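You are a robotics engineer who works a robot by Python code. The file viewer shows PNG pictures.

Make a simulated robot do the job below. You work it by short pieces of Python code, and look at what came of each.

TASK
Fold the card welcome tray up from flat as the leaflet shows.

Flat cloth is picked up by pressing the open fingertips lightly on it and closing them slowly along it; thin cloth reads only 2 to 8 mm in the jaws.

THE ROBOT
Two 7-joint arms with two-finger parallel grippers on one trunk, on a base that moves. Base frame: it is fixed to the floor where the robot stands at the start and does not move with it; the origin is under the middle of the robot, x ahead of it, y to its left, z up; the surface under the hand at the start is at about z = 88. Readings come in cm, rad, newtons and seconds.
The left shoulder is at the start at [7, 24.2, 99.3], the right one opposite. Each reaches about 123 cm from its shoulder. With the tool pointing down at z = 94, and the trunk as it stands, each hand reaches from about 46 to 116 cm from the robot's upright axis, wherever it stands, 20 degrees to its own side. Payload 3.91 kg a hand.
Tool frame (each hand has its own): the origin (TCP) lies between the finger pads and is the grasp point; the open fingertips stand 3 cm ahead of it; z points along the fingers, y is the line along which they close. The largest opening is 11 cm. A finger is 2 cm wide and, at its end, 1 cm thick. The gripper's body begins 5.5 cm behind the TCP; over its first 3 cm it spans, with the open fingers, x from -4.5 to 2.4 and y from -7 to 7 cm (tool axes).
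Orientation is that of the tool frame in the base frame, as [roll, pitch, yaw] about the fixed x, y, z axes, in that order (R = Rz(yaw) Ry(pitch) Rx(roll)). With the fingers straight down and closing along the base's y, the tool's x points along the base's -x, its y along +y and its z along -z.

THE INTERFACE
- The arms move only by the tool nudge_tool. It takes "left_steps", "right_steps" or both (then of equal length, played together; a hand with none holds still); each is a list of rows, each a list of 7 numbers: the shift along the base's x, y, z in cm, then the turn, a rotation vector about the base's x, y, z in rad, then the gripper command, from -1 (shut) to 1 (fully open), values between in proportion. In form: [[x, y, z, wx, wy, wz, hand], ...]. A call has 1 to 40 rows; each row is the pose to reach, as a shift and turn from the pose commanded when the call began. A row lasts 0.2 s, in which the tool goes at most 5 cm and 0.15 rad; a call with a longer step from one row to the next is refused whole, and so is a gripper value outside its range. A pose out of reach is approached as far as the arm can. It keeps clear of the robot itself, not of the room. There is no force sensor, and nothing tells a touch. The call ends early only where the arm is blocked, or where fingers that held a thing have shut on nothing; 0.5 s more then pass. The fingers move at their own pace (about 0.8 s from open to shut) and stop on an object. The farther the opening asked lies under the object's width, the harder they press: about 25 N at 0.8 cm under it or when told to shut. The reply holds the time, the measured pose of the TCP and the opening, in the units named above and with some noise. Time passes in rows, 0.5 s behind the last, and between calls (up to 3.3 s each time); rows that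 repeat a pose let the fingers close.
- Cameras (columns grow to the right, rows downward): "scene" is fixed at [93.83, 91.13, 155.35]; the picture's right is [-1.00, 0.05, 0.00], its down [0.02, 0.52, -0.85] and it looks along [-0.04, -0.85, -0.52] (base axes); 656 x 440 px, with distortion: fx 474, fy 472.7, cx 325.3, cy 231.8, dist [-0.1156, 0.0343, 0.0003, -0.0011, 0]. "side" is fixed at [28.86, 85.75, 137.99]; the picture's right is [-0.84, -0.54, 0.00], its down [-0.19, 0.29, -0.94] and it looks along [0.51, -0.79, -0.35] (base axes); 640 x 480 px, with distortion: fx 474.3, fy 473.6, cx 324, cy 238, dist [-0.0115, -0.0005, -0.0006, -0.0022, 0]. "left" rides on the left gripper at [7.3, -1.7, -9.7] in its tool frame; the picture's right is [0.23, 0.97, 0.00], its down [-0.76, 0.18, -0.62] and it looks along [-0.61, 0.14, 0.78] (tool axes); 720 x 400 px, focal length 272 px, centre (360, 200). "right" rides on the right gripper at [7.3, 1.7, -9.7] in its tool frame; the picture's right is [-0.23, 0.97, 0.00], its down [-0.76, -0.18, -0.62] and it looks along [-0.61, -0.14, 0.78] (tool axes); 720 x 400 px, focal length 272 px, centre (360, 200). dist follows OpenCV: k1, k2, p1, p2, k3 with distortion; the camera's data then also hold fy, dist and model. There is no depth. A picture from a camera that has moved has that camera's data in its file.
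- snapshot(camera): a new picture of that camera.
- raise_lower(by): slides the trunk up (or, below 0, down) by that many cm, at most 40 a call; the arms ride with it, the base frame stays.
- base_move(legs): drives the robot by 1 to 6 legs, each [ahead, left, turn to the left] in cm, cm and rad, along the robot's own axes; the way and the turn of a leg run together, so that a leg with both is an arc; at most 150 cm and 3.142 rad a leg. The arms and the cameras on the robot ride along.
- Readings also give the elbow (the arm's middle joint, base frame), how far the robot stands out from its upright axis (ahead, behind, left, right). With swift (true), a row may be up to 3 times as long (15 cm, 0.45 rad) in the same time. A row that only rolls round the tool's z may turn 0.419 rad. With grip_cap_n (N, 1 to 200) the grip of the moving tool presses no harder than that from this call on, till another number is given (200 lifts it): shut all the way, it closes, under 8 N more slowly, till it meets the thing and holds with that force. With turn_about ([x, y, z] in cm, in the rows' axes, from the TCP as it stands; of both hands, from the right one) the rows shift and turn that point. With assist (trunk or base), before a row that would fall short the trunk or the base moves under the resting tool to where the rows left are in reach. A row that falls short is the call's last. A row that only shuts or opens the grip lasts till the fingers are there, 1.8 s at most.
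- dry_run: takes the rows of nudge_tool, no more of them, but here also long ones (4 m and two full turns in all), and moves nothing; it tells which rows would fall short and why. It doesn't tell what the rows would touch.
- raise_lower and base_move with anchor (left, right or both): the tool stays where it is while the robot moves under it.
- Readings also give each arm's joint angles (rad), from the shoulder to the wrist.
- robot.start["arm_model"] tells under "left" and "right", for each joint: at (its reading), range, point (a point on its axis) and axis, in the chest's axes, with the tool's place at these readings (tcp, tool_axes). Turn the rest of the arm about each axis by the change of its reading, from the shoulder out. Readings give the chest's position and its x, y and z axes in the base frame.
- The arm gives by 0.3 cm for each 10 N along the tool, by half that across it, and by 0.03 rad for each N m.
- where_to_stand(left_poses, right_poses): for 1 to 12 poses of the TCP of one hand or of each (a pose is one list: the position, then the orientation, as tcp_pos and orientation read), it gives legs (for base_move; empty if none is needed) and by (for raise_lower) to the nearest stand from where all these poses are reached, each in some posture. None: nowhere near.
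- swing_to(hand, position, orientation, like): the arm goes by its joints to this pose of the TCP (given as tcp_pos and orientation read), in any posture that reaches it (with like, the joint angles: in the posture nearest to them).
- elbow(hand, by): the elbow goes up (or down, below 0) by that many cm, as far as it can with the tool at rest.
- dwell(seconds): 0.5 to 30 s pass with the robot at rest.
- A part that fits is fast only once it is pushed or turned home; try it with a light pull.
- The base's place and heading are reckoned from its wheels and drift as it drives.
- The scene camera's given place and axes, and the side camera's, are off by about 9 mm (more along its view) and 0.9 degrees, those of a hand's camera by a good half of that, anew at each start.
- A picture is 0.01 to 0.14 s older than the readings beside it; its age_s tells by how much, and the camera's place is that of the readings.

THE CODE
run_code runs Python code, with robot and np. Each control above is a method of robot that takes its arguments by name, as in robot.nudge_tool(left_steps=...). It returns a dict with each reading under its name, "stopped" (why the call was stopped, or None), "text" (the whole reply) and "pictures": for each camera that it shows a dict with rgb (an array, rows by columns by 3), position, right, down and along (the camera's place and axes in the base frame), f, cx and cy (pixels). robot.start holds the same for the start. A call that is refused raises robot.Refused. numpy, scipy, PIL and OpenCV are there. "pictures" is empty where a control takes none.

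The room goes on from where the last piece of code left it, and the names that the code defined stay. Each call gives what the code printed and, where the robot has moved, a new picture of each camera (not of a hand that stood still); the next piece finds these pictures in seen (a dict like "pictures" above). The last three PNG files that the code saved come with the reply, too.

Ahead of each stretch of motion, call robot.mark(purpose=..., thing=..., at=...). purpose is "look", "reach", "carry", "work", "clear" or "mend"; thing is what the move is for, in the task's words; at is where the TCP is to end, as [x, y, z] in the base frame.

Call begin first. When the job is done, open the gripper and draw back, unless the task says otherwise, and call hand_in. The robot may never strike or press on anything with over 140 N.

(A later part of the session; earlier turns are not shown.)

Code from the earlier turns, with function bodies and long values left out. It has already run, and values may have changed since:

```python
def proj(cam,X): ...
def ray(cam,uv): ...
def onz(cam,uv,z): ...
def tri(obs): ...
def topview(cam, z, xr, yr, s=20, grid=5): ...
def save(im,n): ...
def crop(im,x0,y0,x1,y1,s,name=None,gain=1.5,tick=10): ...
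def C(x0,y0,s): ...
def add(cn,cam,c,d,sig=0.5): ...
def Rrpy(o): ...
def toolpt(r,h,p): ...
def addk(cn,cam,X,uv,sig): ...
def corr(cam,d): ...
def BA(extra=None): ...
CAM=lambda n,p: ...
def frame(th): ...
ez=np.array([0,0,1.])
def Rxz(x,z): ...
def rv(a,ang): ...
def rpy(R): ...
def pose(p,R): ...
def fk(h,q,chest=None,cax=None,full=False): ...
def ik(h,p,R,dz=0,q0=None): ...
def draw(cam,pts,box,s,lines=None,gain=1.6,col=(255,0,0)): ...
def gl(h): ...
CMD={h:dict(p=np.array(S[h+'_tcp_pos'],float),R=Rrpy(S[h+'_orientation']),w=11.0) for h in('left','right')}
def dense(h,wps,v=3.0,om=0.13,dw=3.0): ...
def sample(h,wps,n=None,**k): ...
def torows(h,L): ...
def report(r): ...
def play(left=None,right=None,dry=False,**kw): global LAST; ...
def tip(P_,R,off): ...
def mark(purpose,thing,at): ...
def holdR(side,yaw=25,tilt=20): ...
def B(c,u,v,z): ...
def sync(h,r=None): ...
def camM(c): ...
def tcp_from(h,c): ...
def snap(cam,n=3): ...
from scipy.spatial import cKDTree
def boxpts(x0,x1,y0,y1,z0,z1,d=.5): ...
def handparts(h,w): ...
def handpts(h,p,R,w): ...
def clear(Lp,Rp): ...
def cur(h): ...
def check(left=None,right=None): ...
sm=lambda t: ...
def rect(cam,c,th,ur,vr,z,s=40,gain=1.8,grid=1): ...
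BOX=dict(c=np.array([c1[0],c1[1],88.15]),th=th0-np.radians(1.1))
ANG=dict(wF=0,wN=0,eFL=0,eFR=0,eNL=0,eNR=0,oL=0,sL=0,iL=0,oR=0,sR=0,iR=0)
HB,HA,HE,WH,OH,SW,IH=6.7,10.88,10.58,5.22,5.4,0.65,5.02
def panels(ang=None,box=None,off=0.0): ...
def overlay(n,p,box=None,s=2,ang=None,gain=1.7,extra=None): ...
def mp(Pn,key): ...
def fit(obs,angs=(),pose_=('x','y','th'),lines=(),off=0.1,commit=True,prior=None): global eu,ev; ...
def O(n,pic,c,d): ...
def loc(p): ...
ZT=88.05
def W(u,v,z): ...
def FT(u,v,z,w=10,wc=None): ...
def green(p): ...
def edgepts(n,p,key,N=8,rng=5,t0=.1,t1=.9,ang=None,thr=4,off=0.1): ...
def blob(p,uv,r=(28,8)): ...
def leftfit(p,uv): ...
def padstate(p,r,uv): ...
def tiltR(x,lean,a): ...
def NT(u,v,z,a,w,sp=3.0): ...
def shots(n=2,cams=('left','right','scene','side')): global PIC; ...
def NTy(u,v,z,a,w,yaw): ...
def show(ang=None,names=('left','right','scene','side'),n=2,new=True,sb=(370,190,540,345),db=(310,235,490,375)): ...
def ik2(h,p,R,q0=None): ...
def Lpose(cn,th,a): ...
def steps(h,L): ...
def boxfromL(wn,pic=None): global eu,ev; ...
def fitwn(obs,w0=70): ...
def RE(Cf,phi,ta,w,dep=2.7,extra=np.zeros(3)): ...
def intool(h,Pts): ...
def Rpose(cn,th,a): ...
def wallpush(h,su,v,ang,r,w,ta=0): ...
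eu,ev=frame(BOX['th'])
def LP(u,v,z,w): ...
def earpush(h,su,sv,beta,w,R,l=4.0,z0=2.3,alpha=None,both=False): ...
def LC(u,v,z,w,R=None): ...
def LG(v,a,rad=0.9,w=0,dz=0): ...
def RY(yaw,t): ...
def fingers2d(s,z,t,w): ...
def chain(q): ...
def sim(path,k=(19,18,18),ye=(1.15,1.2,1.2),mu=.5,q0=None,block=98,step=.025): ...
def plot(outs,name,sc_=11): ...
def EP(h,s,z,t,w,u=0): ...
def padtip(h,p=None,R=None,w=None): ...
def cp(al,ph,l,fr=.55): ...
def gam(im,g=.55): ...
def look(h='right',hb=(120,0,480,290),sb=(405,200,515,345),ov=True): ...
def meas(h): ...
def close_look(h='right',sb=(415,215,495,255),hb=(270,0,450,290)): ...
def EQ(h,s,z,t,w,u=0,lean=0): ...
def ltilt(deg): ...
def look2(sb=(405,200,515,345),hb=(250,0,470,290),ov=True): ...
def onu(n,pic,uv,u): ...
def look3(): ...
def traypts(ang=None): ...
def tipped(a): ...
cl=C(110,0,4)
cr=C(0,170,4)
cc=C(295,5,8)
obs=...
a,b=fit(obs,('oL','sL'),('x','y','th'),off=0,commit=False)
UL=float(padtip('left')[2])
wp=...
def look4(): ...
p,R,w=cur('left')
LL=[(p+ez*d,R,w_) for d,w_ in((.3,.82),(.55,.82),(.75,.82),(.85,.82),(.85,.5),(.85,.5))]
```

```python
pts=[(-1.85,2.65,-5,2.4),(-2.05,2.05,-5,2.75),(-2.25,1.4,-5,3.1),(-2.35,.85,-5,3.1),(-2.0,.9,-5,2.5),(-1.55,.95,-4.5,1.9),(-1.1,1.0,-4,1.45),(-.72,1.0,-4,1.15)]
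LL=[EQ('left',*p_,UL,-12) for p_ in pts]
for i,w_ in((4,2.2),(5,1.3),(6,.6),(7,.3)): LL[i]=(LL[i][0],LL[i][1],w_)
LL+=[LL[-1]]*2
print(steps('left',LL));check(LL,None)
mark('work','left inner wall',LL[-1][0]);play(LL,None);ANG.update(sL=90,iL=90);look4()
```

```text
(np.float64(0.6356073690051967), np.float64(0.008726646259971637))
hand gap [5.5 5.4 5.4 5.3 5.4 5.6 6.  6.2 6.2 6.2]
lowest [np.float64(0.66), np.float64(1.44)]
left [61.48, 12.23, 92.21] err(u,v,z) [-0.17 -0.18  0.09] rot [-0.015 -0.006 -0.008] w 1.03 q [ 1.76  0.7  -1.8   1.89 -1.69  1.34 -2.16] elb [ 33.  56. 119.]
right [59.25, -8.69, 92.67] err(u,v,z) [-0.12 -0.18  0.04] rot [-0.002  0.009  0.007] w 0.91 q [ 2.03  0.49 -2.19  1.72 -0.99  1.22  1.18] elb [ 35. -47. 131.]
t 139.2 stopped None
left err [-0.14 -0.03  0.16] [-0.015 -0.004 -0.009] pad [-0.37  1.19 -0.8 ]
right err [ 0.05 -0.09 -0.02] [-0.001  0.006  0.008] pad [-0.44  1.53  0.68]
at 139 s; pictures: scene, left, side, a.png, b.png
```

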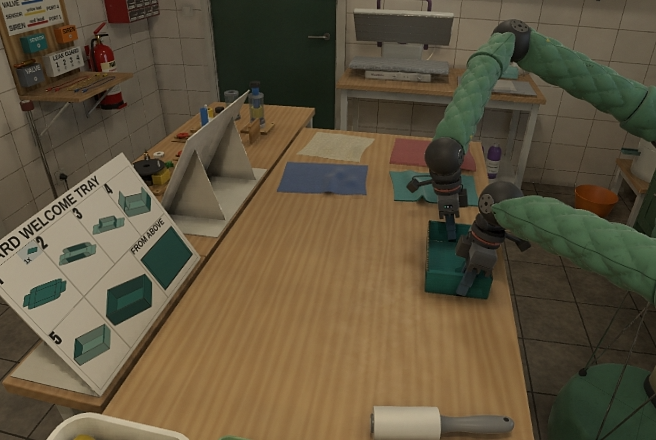

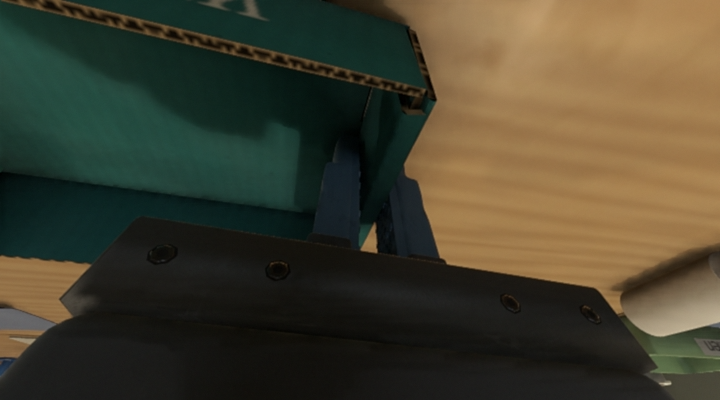

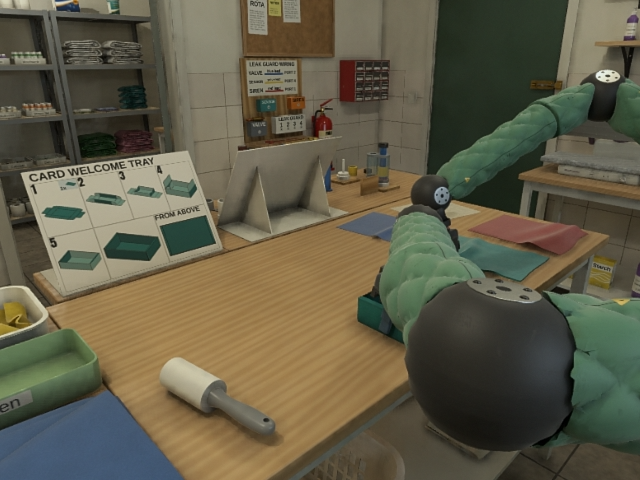

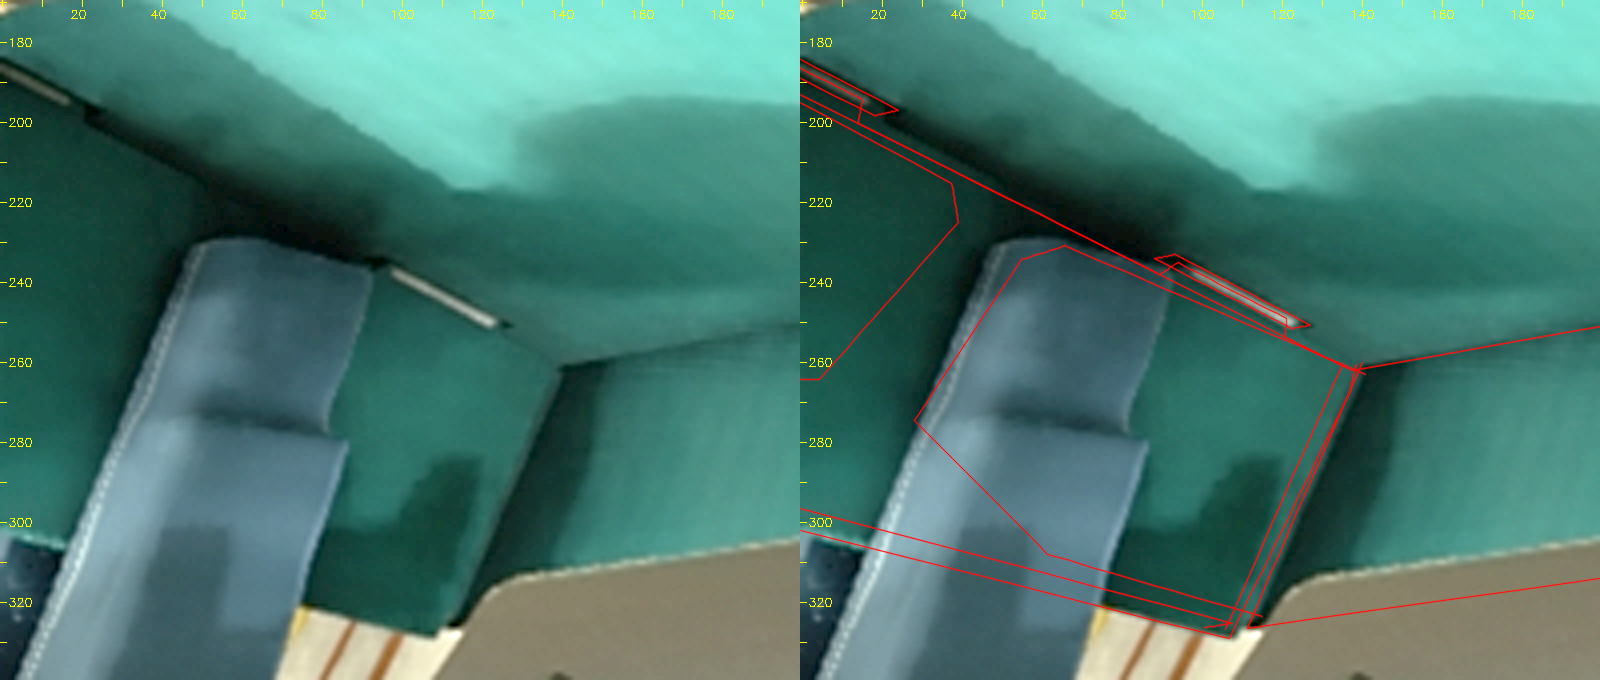

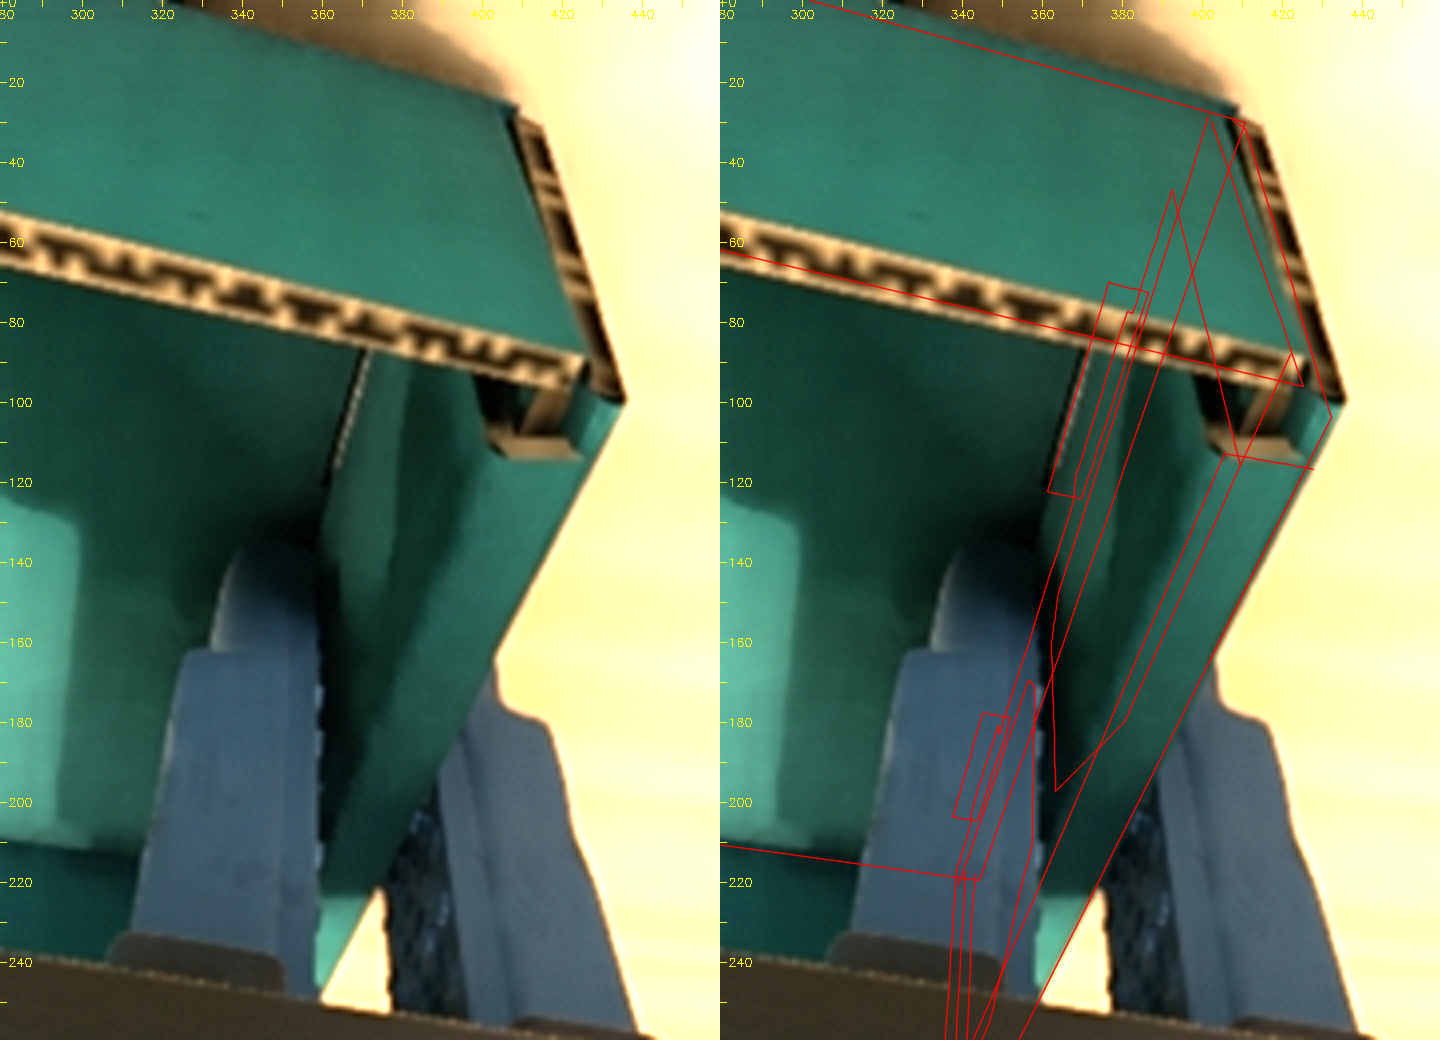

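```python
p,R,w=cur('left');LL=[(p,R,.85)]
q,Rr,wr=cur('right');up=-Rr[:,2]
RRp=rv(ev,22)@tiltR(eu,eu,0);RH=LC(4.2,HA-.55,7.3,0,RRp)
CMD0=dict(CMD['right']);CMD['right']['w']=2.6
LR=[(q,Rr,2.6)]+sample('right',[(q+up*1,Rr,2.6,1.),(q+up*5.6,Rr,2.6),LC(4.0,-6,8.6,1,RRp),LC(4.4,5,8.4,0,RRp),(*RH,2.2)]);CMD['right']=CMD0
print(len(LR),steps('right',LR));check(LL,LR);TP=traypts()
print('tray',np.round([cKDTree(TP).query(handpts('right',*l))[0].min() for l in LR],1));print(ik2('right',*RH[:2]))
r=play(LL,LR,dry=True)
```

```text
12 (np.float64(2.8480231281055284), np.float64(0.09416294801858957))
hand gap [6.2 6.2 6.2 5.9 4.8 4.6 4.  1.8 1.7 1.9 2.  2.2]
lowest [np.float64(0.84), np.float64(1.44)]
tray [0.7 0.8 0.8 1.6 2.7 3.5 3.4 3.3 3.2 2.9 2.1 1.4]
(array([ 1.84,  0.16, -1.94,  1.19, -0.85,  1.53,  1.14]), np.float64(0.47), array([ 43., -29., 124.]))
12 rows; every row is in reach
at 139 s; pictures: scene, side
```

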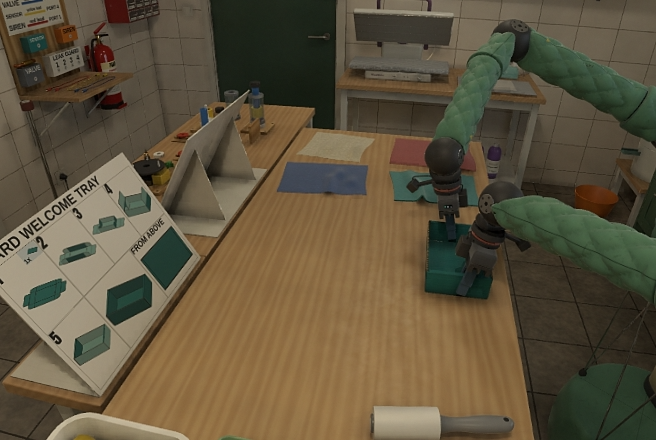

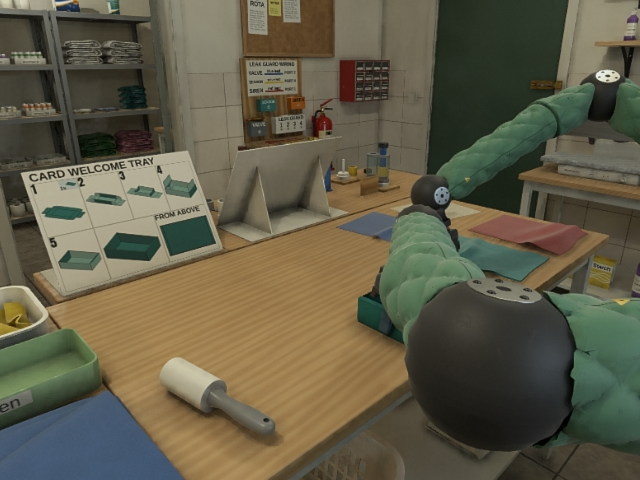

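```python
CMD0=dict(CMD['right']);CMD['right']['w']=2.6
LR=[(q,Rr,2.6)]+sample('right',[(q+up*1,Rr,2.6,.8),(q+up*5.6,Rr,2.6),LC(4.8,-6,8.4,1,RRp),LC(4.8,5,8.2,0,RRp),(*RH,2.2)]);CMD['right']=CMD0
check(LL,LR)
mark('reach','top of the left inner wall',RH[0]);play(LL,LR)
ANG.update(sL=78,iL=102);look2(sb=(405,200,515,320))
```

```text
hand gap [6.2 6.2 6.2 6.2 5.  4.9 4.6 2.5 2.2 2.2 2.2 2.2]
lowest [np.float64(0.84), np.float64(1.44)]
left [61.52, 12.48, 92.18] err(u,v,z) [-0.18  0.07  0.06] rot [-0.018 -0.005 -0.007] w 1.0 q [ 1.76  0.7  -1.8   1.89 -1.69  1.34 -2.16] elb [ 33.  56. 119.]
right [68.06, 10.63, 97.9] err(u,v,z) [-0.02 -0.04 -0.23] rot [0.001 0.013 0.003] w 0.0 q [ 1.9   0.13 -2.05  1.2  -0.74  1.48  1.09] elb [ 42. -28. 127.]
t 142.3 stopped None
left err [-0.13  0.03  0.  ] [-0.016 -0.004 -0.008] pad [-0.59  1.02 -0.79]
right err [ 0.23  0.04 -0.13] [0.    0.01  0.002] pad [-21.25   7.08   4.4 ]
at 142 s; pictures: scene, right, side, a.png, b.png
```

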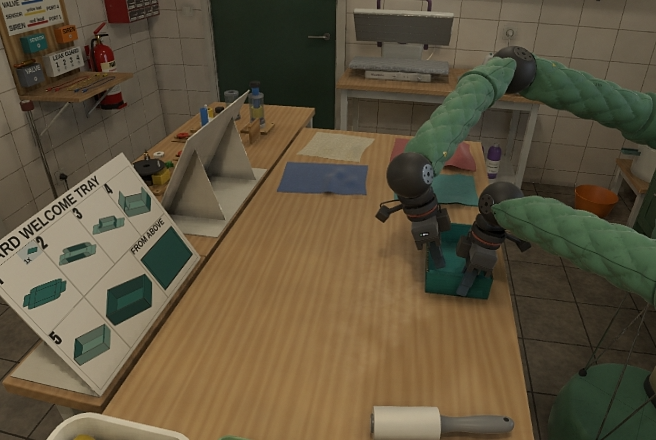

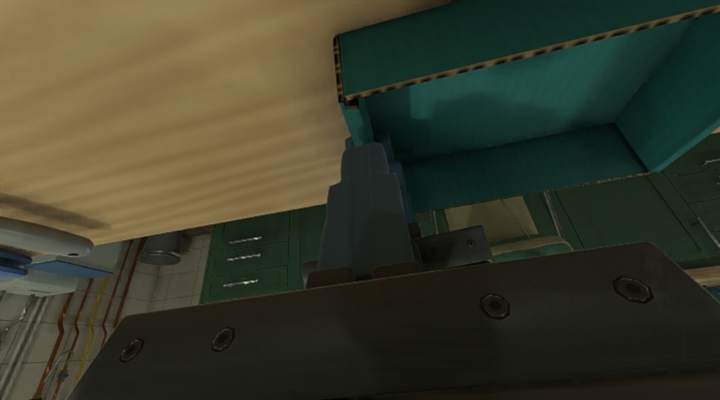

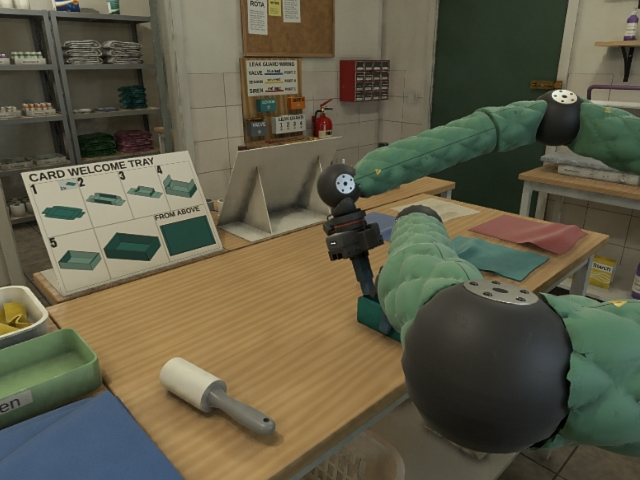

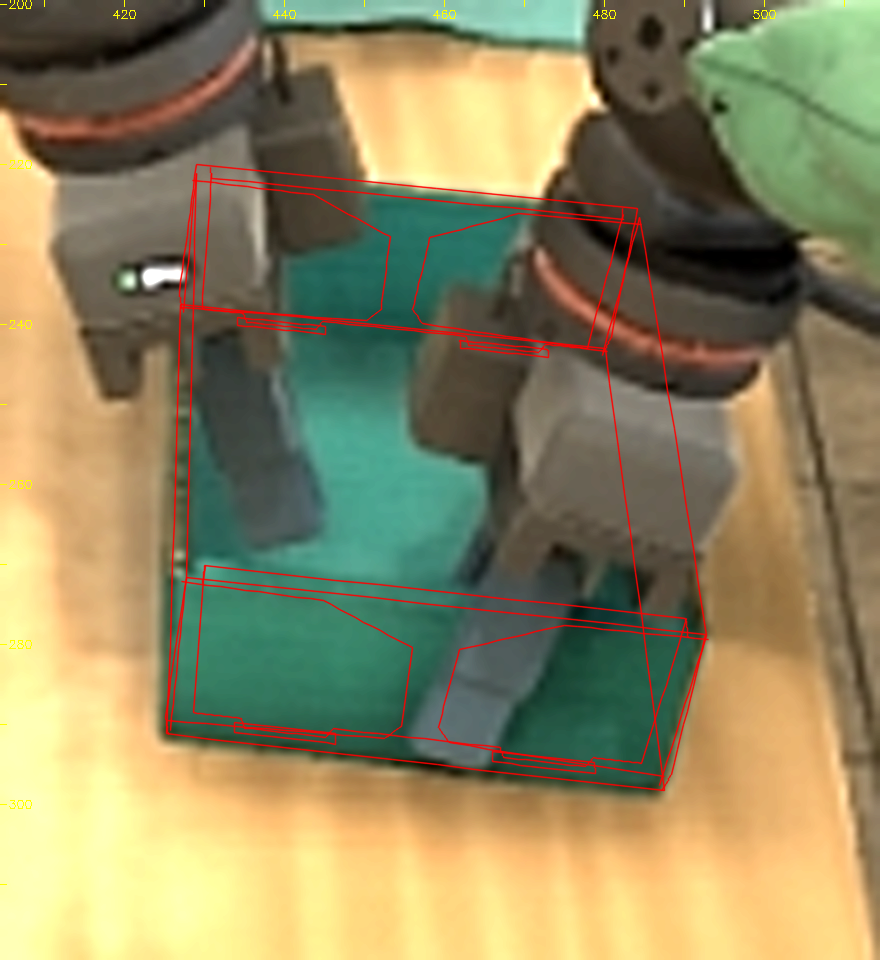

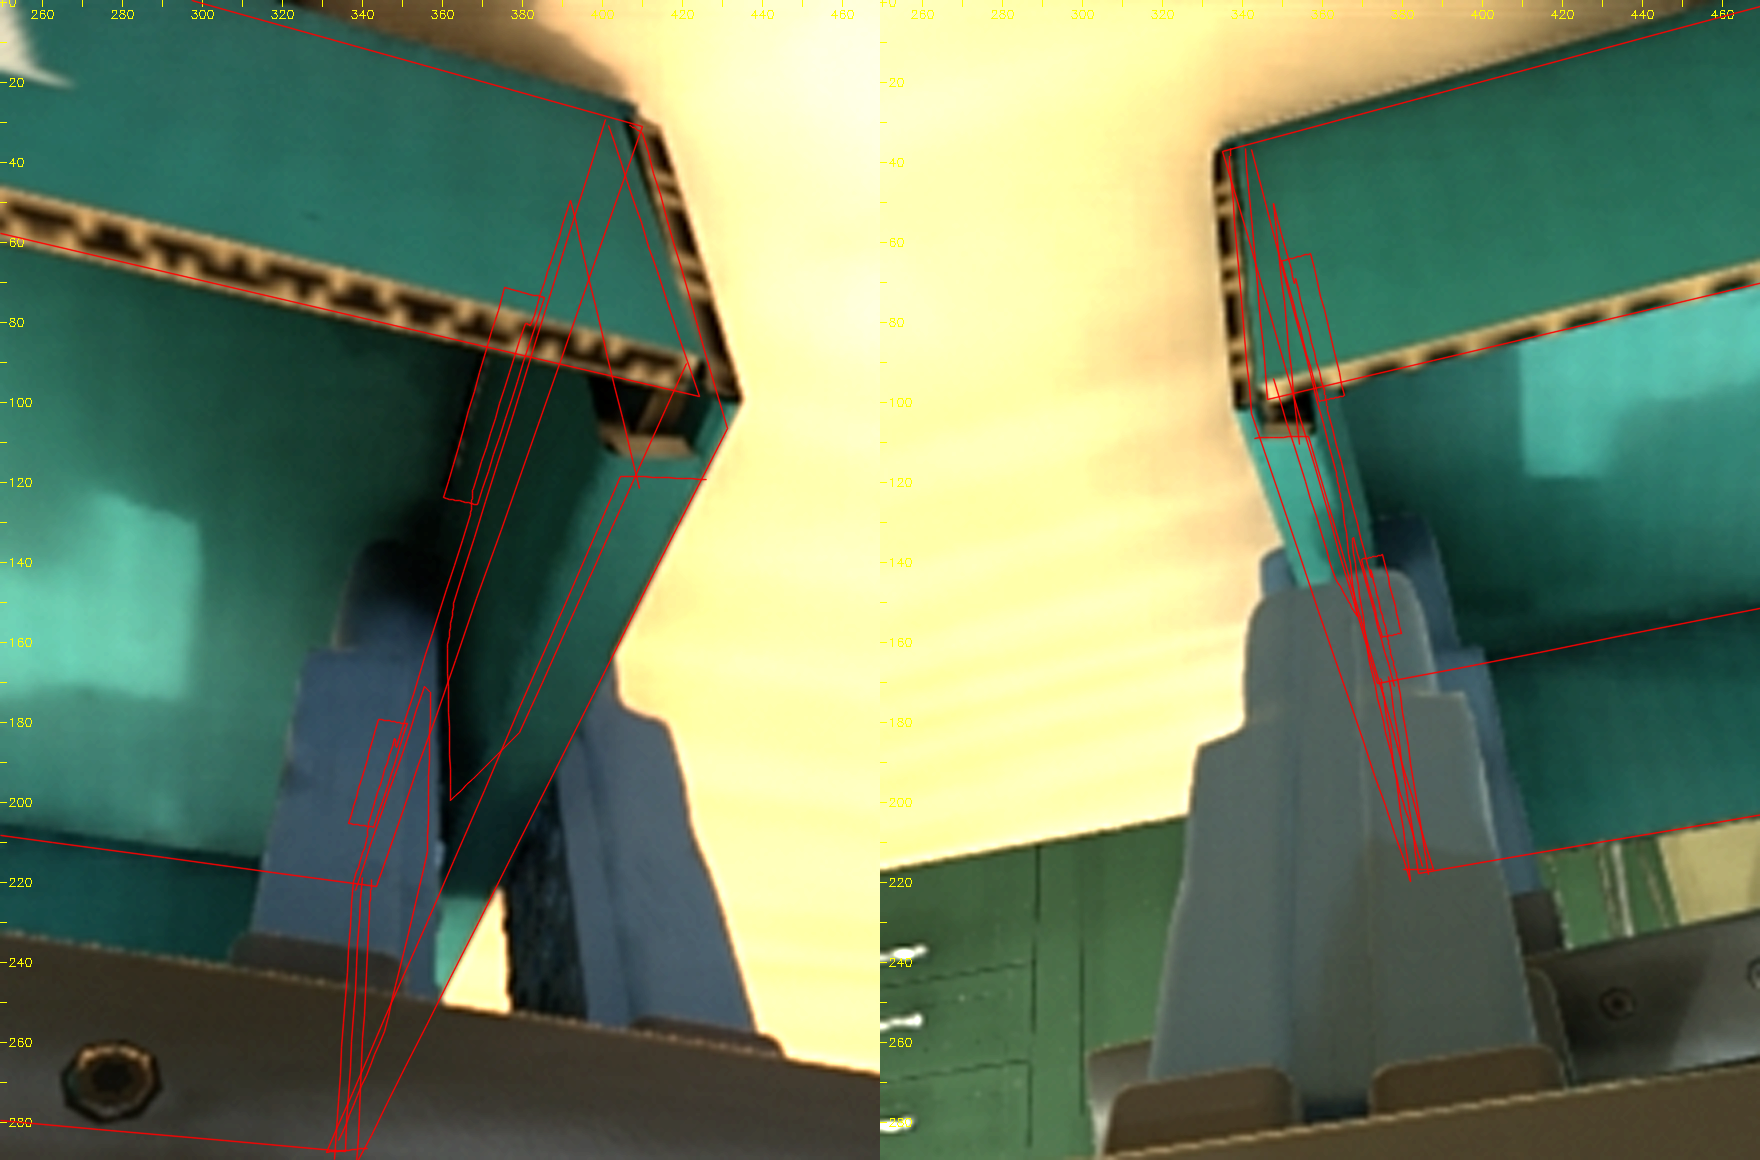

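```python
q,Rr,wr=cur('right');q=q-ev*.2
LR=[(q-ez*d,Rr,0) for d in(.6,1.1,1.5,1.85,2.15,2.25,2.25,2.25)]
p,R,w=cur('left');LL=[(p-ez*d,R,w_) for d,w_ in((0,.85),(0,.85),(.1,.85),(.15,1.16),(.15,1.16))]
check(LL,LR)
mark('work','top of the left inner wall',LR[-1][0]);play(LL,LR)
def look5():
    shots(2);shots(10);meas('left');meas('right')
    save(np.hstack([gam(draw(CAM('left',PIC['left']),None,(345,20,450,160),7,[],gain=3),.75),gam(draw(CAM('right',PIC['right']),None,(310,20,415,160),7,[],gain=3),.75)]),'a.png')
look5()
```

```text
hand gap [2.4 2.4 2.3 2.2 2.2 2.2 2.2 2.2]
lowest [np.float64(0.68), np.float64(4.68)]
left [61.51, 12.32, 92.09] err(u,v,z) [-0.16 -0.08  0.12] rot [-0.016 -0.005 -0.008] w 1.03 q [ 1.75  0.69 -1.81  1.88 -1.69  1.34 -2.16] elb [ 34.  56. 119.]
right [68.1, 10.57, 96.71] err(u,v,z) [0.03 0.11 0.83] rot [0.002 0.011 0.002] w 0.0 q [ 1.88  0.13 -2.05  1.19 -0.75  1.47  1.08] elb [ 42. -28. 127.]
t 144.1 stopped None
left err [-0.15  0.01  0.17] [-0.015 -0.003 -0.006] pad [-0.76  1.03 -0.81]
right err [ 0.06 -0.03  0.85] [0.002 0.008 0.003] pad [-20.98   5.81   4.23]
at 144 s; pictures: scene, right, side, a.png
```

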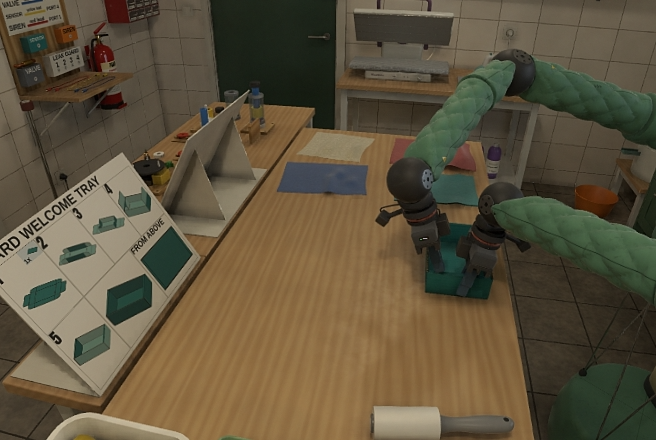

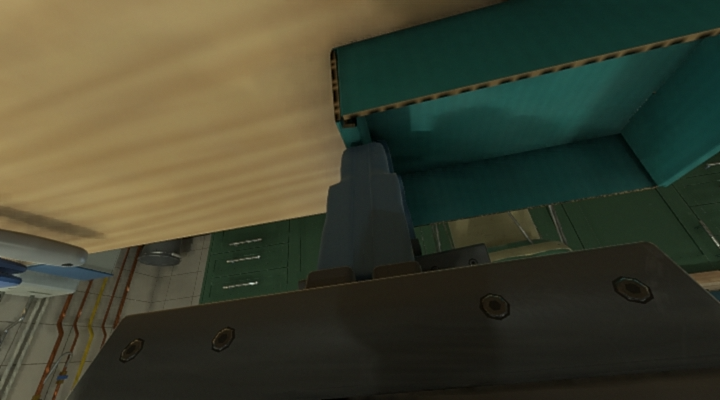

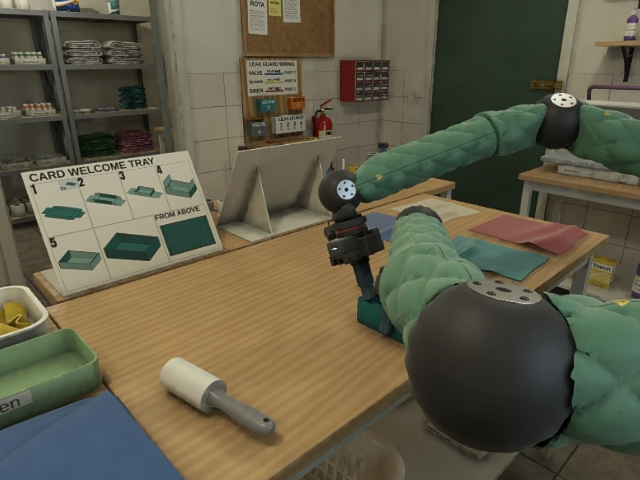

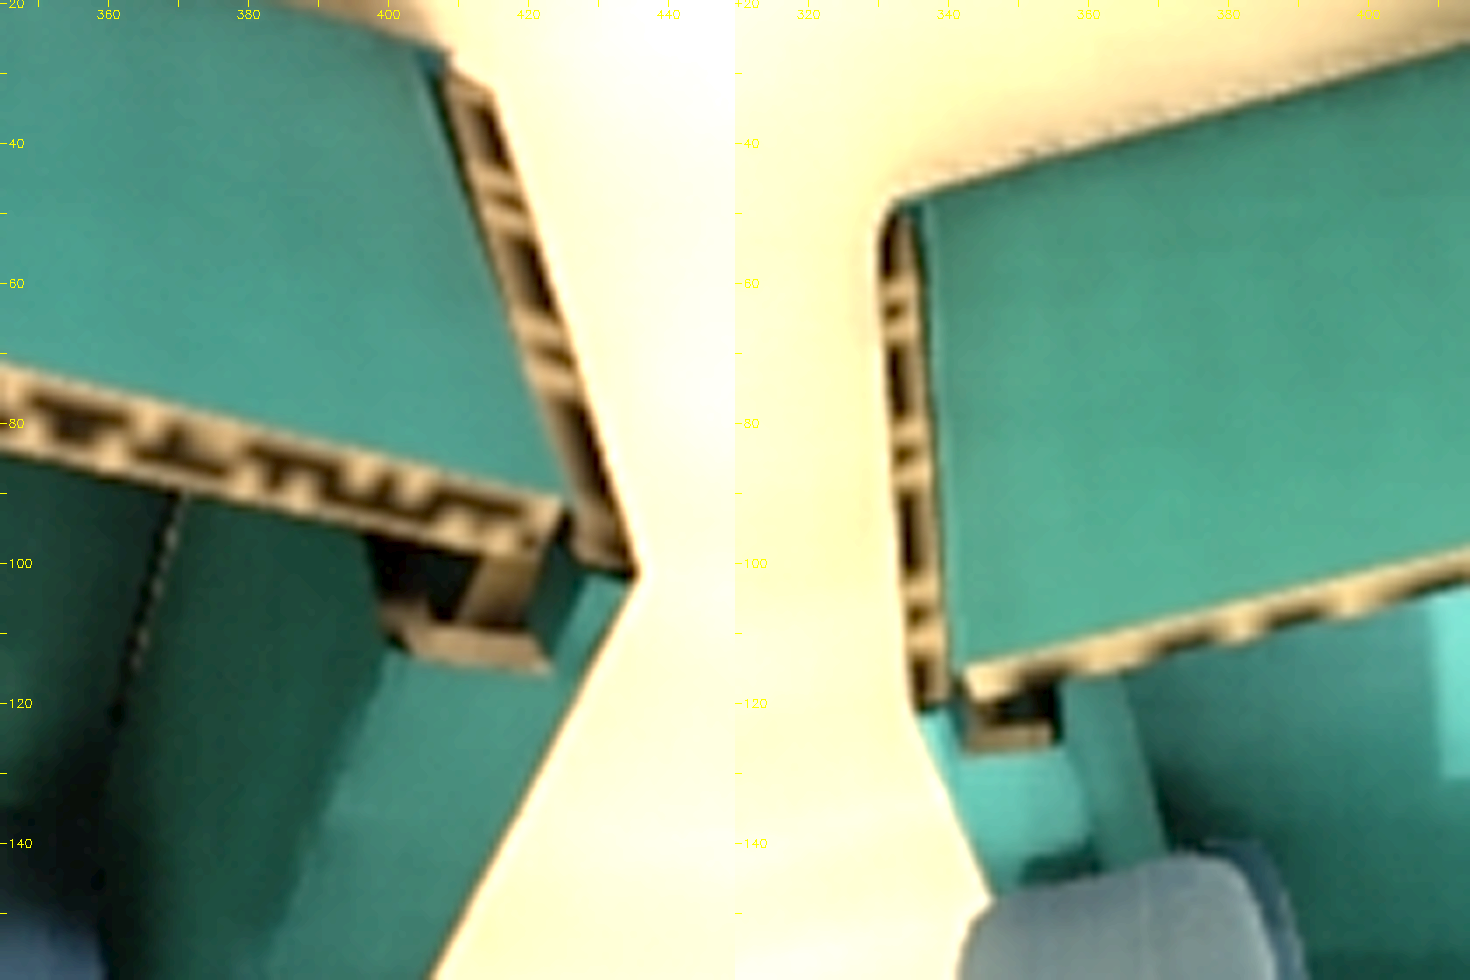

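```python
cL=C(345,20,7);cR=C(310-105,20,7)
print('near',onu('left',PIC['left'],cL(550,672),-6.33),onu('left',PIC['left'],cL(412,659),-6.33),'wall ref',onu('left',PIC['left'],cL(560,500),-7.05),onu('left',PIC['left'],cL(0,366),-7.05))
print('far',onu('right',PIC['right'],cR(967,754),6.33),onu('right',PIC['right'],cR(1050,748),6.33),'wall ref',onu('right',PIC['right'],cR(965,665),7.05),onu('right',PIC['right'],cR(1470,546),7.05))
print('right end locked, earlier slopes: far -0.26 vs wall -0.27')
save(np.hstack([gam(draw(CAM('right',PIC['right']),None,(590,20,720,200),5,[],gain=3),.75),gam(draw(CAM('left',PIC['left']),None,(0,20,130,200),5,[],gain=3),.75)]),'a.png')
```

```text
near [-0.1  5.1] [-0.7   5.23] wall ref [-0.39  5.15] [-2.49  5.16]
far [-0.23  5.31] [-0.76  5.42] wall ref [-0.41  5.31] [-3.45  5.27]
right end locked, earlier slopes: far -0.26 vs wall -0.27
at 144 s; pictures: a.png
```

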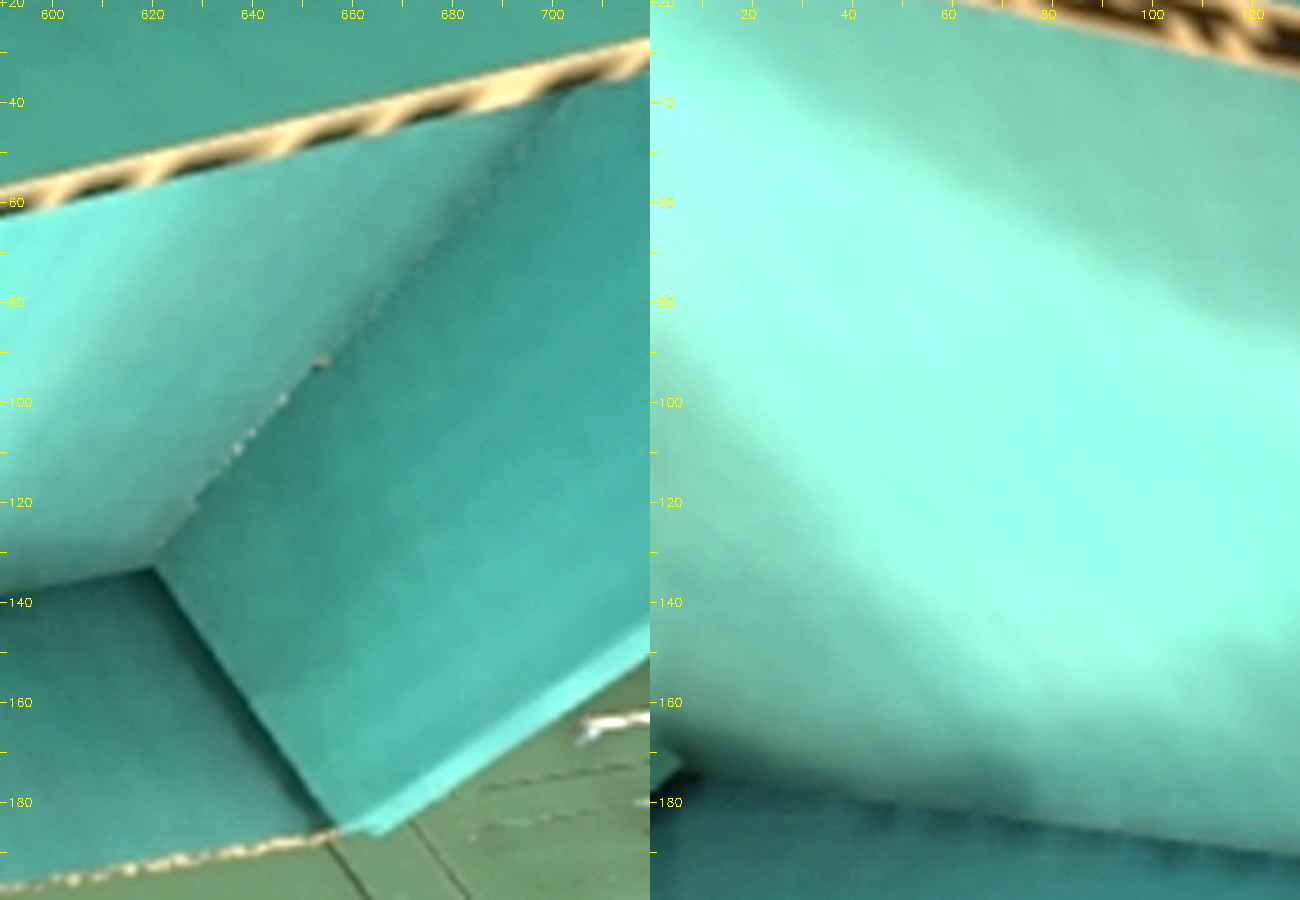

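```python
def onz(n,pic,uv,z):
    c=CAM(n,pic);d=ray(c,uv);o=c['position'];q=loc(o+d*(ZT+.1+z-o[2])/d[2]);return np.round([q[0],abs(q[1])-HA],2)
print('white',onz('left',PIC['left'],cL(175,520),.15),onz('left',PIC['left'],cL(133,665),.15),'slot end',onz('left',PIC['left'],cL(112,720),.12),'outer bottom',onu('left',PIC['left'],cL(445,72),-6.8),onu('left',PIC['left'],cL(492,92),-6.8),'top',onu('left',PIC['left'],cL(578,560),-6.8),onu('left',PIC['left'],cL(638,575),-6.8))
q,Rr,wr=cur('right');LR=[(q-ez*d,Rr,0) for d in(.2,.38,.38,.38,.38)]
mark('work','top of the left inner wall',LR[-1][0]);play(None,LR);look5()
```

```text
white [-3.86 -0.86] [-2.73 -0.85] slot end [-2.23 -0.88] outer bottom [-0.16  0.3 ] [0.1 0.4] top [-0.19  5.07] [0.06 5.08]
left [61.57, 12.33, 92.08] err(u,v,z) [-0.1  -0.06  0.11] rot [-0.015 -0.004 -0.006] w 1.04 q [ 1.75  0.69 -1.81  1.88 -1.69  1.33 -2.16] elb [ 34.  56. 119.]
right [67.97, 10.46, 96.63] err(u,v,z) [-0.07 -0.02  1.13] rot [0.003 0.014 0.004] w 0.0 q [ 1.88  0.13 -2.05  1.19 -0.75  1.47  1.08] elb [ 42. -28. 127.]
t 145.2 stopped None
left err [-0.13 -0.08  0.1 ] [-0.014 -0.004 -0.006] pad [-0.85  0.96 -0.79]
right err [0.13 0.04 1.13] [0.004 0.011 0.004] pad [-21.05   5.71   4.29]
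at 145 s; pictures: scene, side, a.png
```

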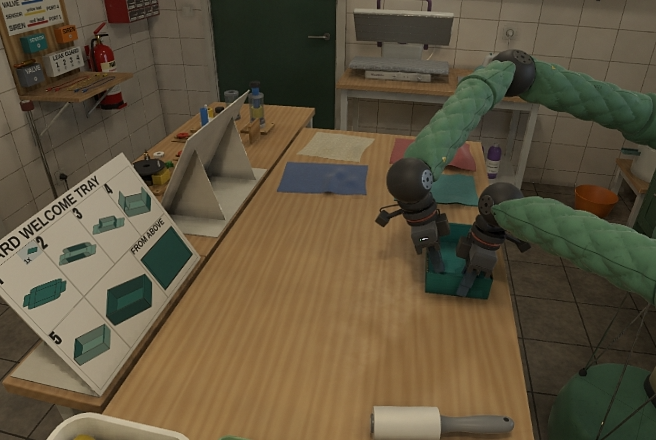

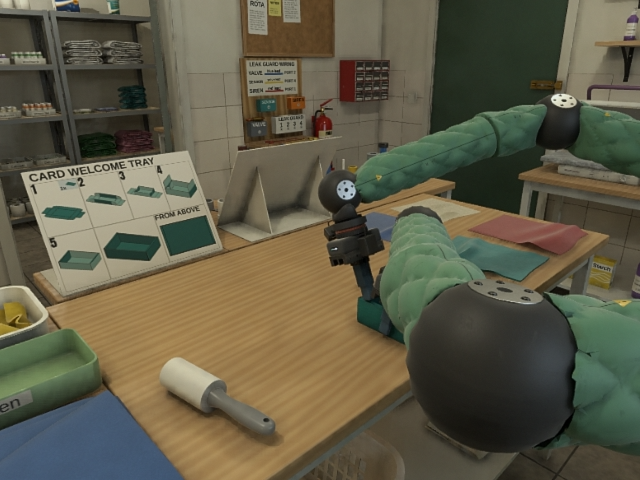

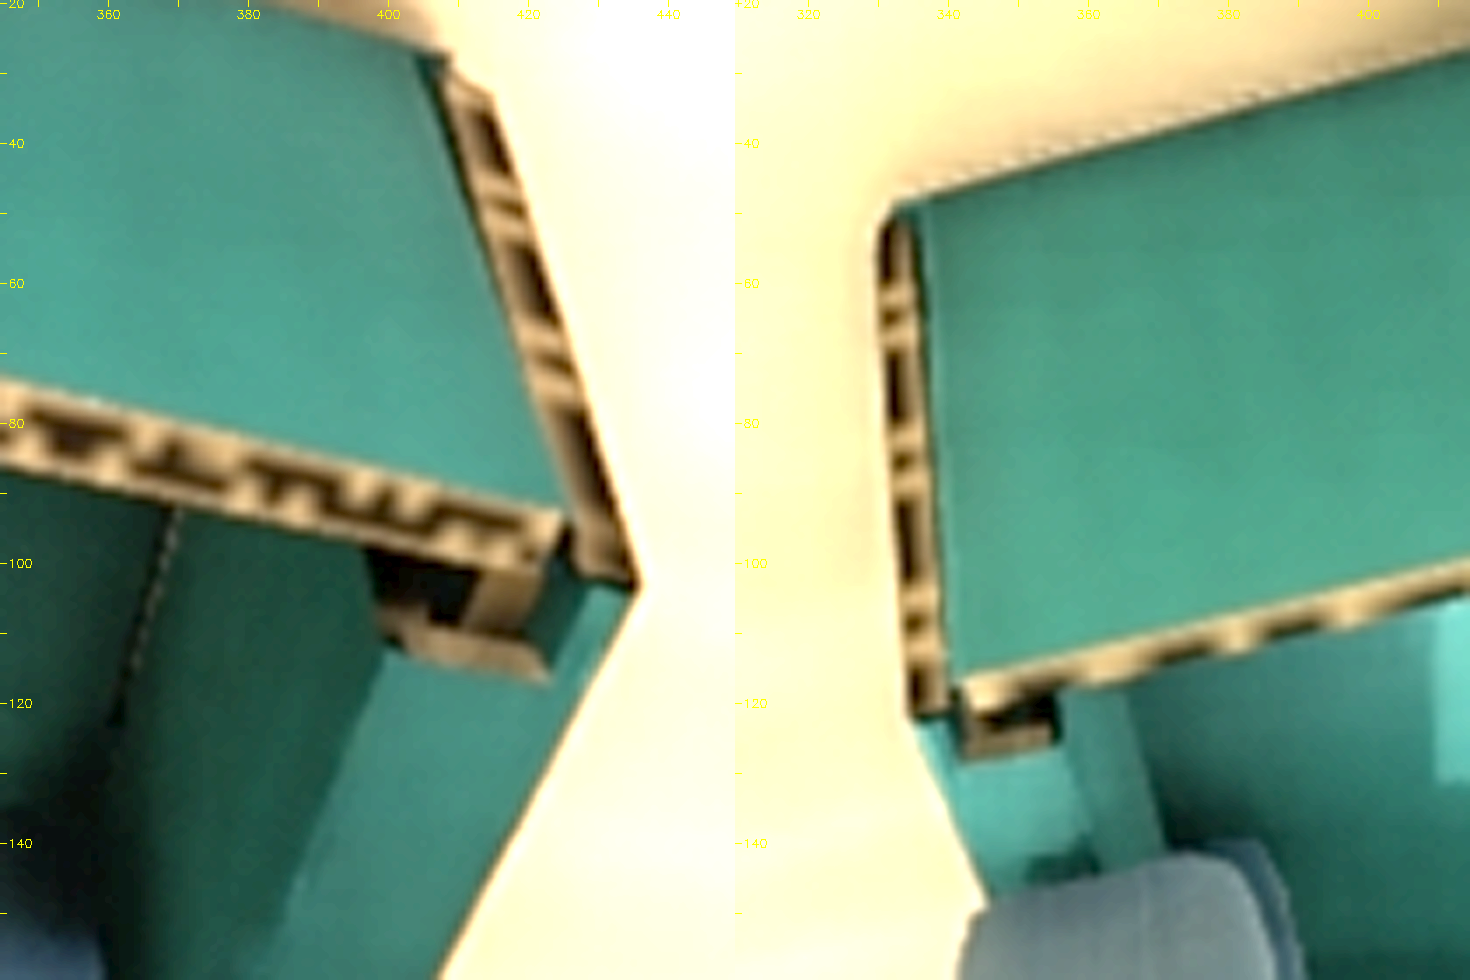

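```python
p,R,w=cur('left');q,Rr,wr=cur('right')
LV=EQ('left',-.33-1.4,1.3,0,2.8,UL,-12)
LL=[(p,R,1.7),(p,R,1.9),(p,R,2.3)]+[(a,b,2.8) for a,b,c in sample('left',[LV],n=3)]
LR=[(q+ez*d,Rr,0) for d in(0,0,0,0,.8,1.8,3.0,4.0)]
check(LL,LR)
mark('clear','left inner wall',LR[-1][0]);play(LL,LR)
shots(2);shots(10);meas('left');meas('right')
save(np.hstack([gam(draw(CAM('left',PIC['left']),None,(330,10,450,160),7,[],gain=3),.75),gam(draw(CAM('right',PIC['right']),None,(300,10,420,160),7,[],gain=3),.75)]),'a.png')
```

```text
hand gap [2.1 2.1 2.1 2.  2.2 2.5 2.2 1.8]
lowest [np.float64(0.64), np.float64(4.3)]
left [61.65, 12.33, 92.37] err(u,v,z) [-0.03 -0.07 -0.01] rot [ 0.002 -0.002 -0.002] w 2.84 q [ 1.74  0.71 -1.78  1.88 -1.66  1.31 -2.18] elb [ 33.  57. 118.]
right [68.0, 10.4, 99.26] err(u,v,z) [-0.02 -0.08 -0.24] rot [0.001 0.012 0.004] w 0.0 q [ 1.91  0.14 -2.04  1.2  -0.74  1.5   1.09] elb [ 42. -28. 128.]
t 147.7 stopped None
left err [ 0.03 -0.08  0.05] [-0.    -0.    -0.002] pad [-1.81  1.35 -0.64]
right err [ 0.15 -0.12 -0.16] [0.    0.007 0.002] pad [-20.88   8.42   4.33]
at 148 s; pictures: scene, right, left, side, a.png
```

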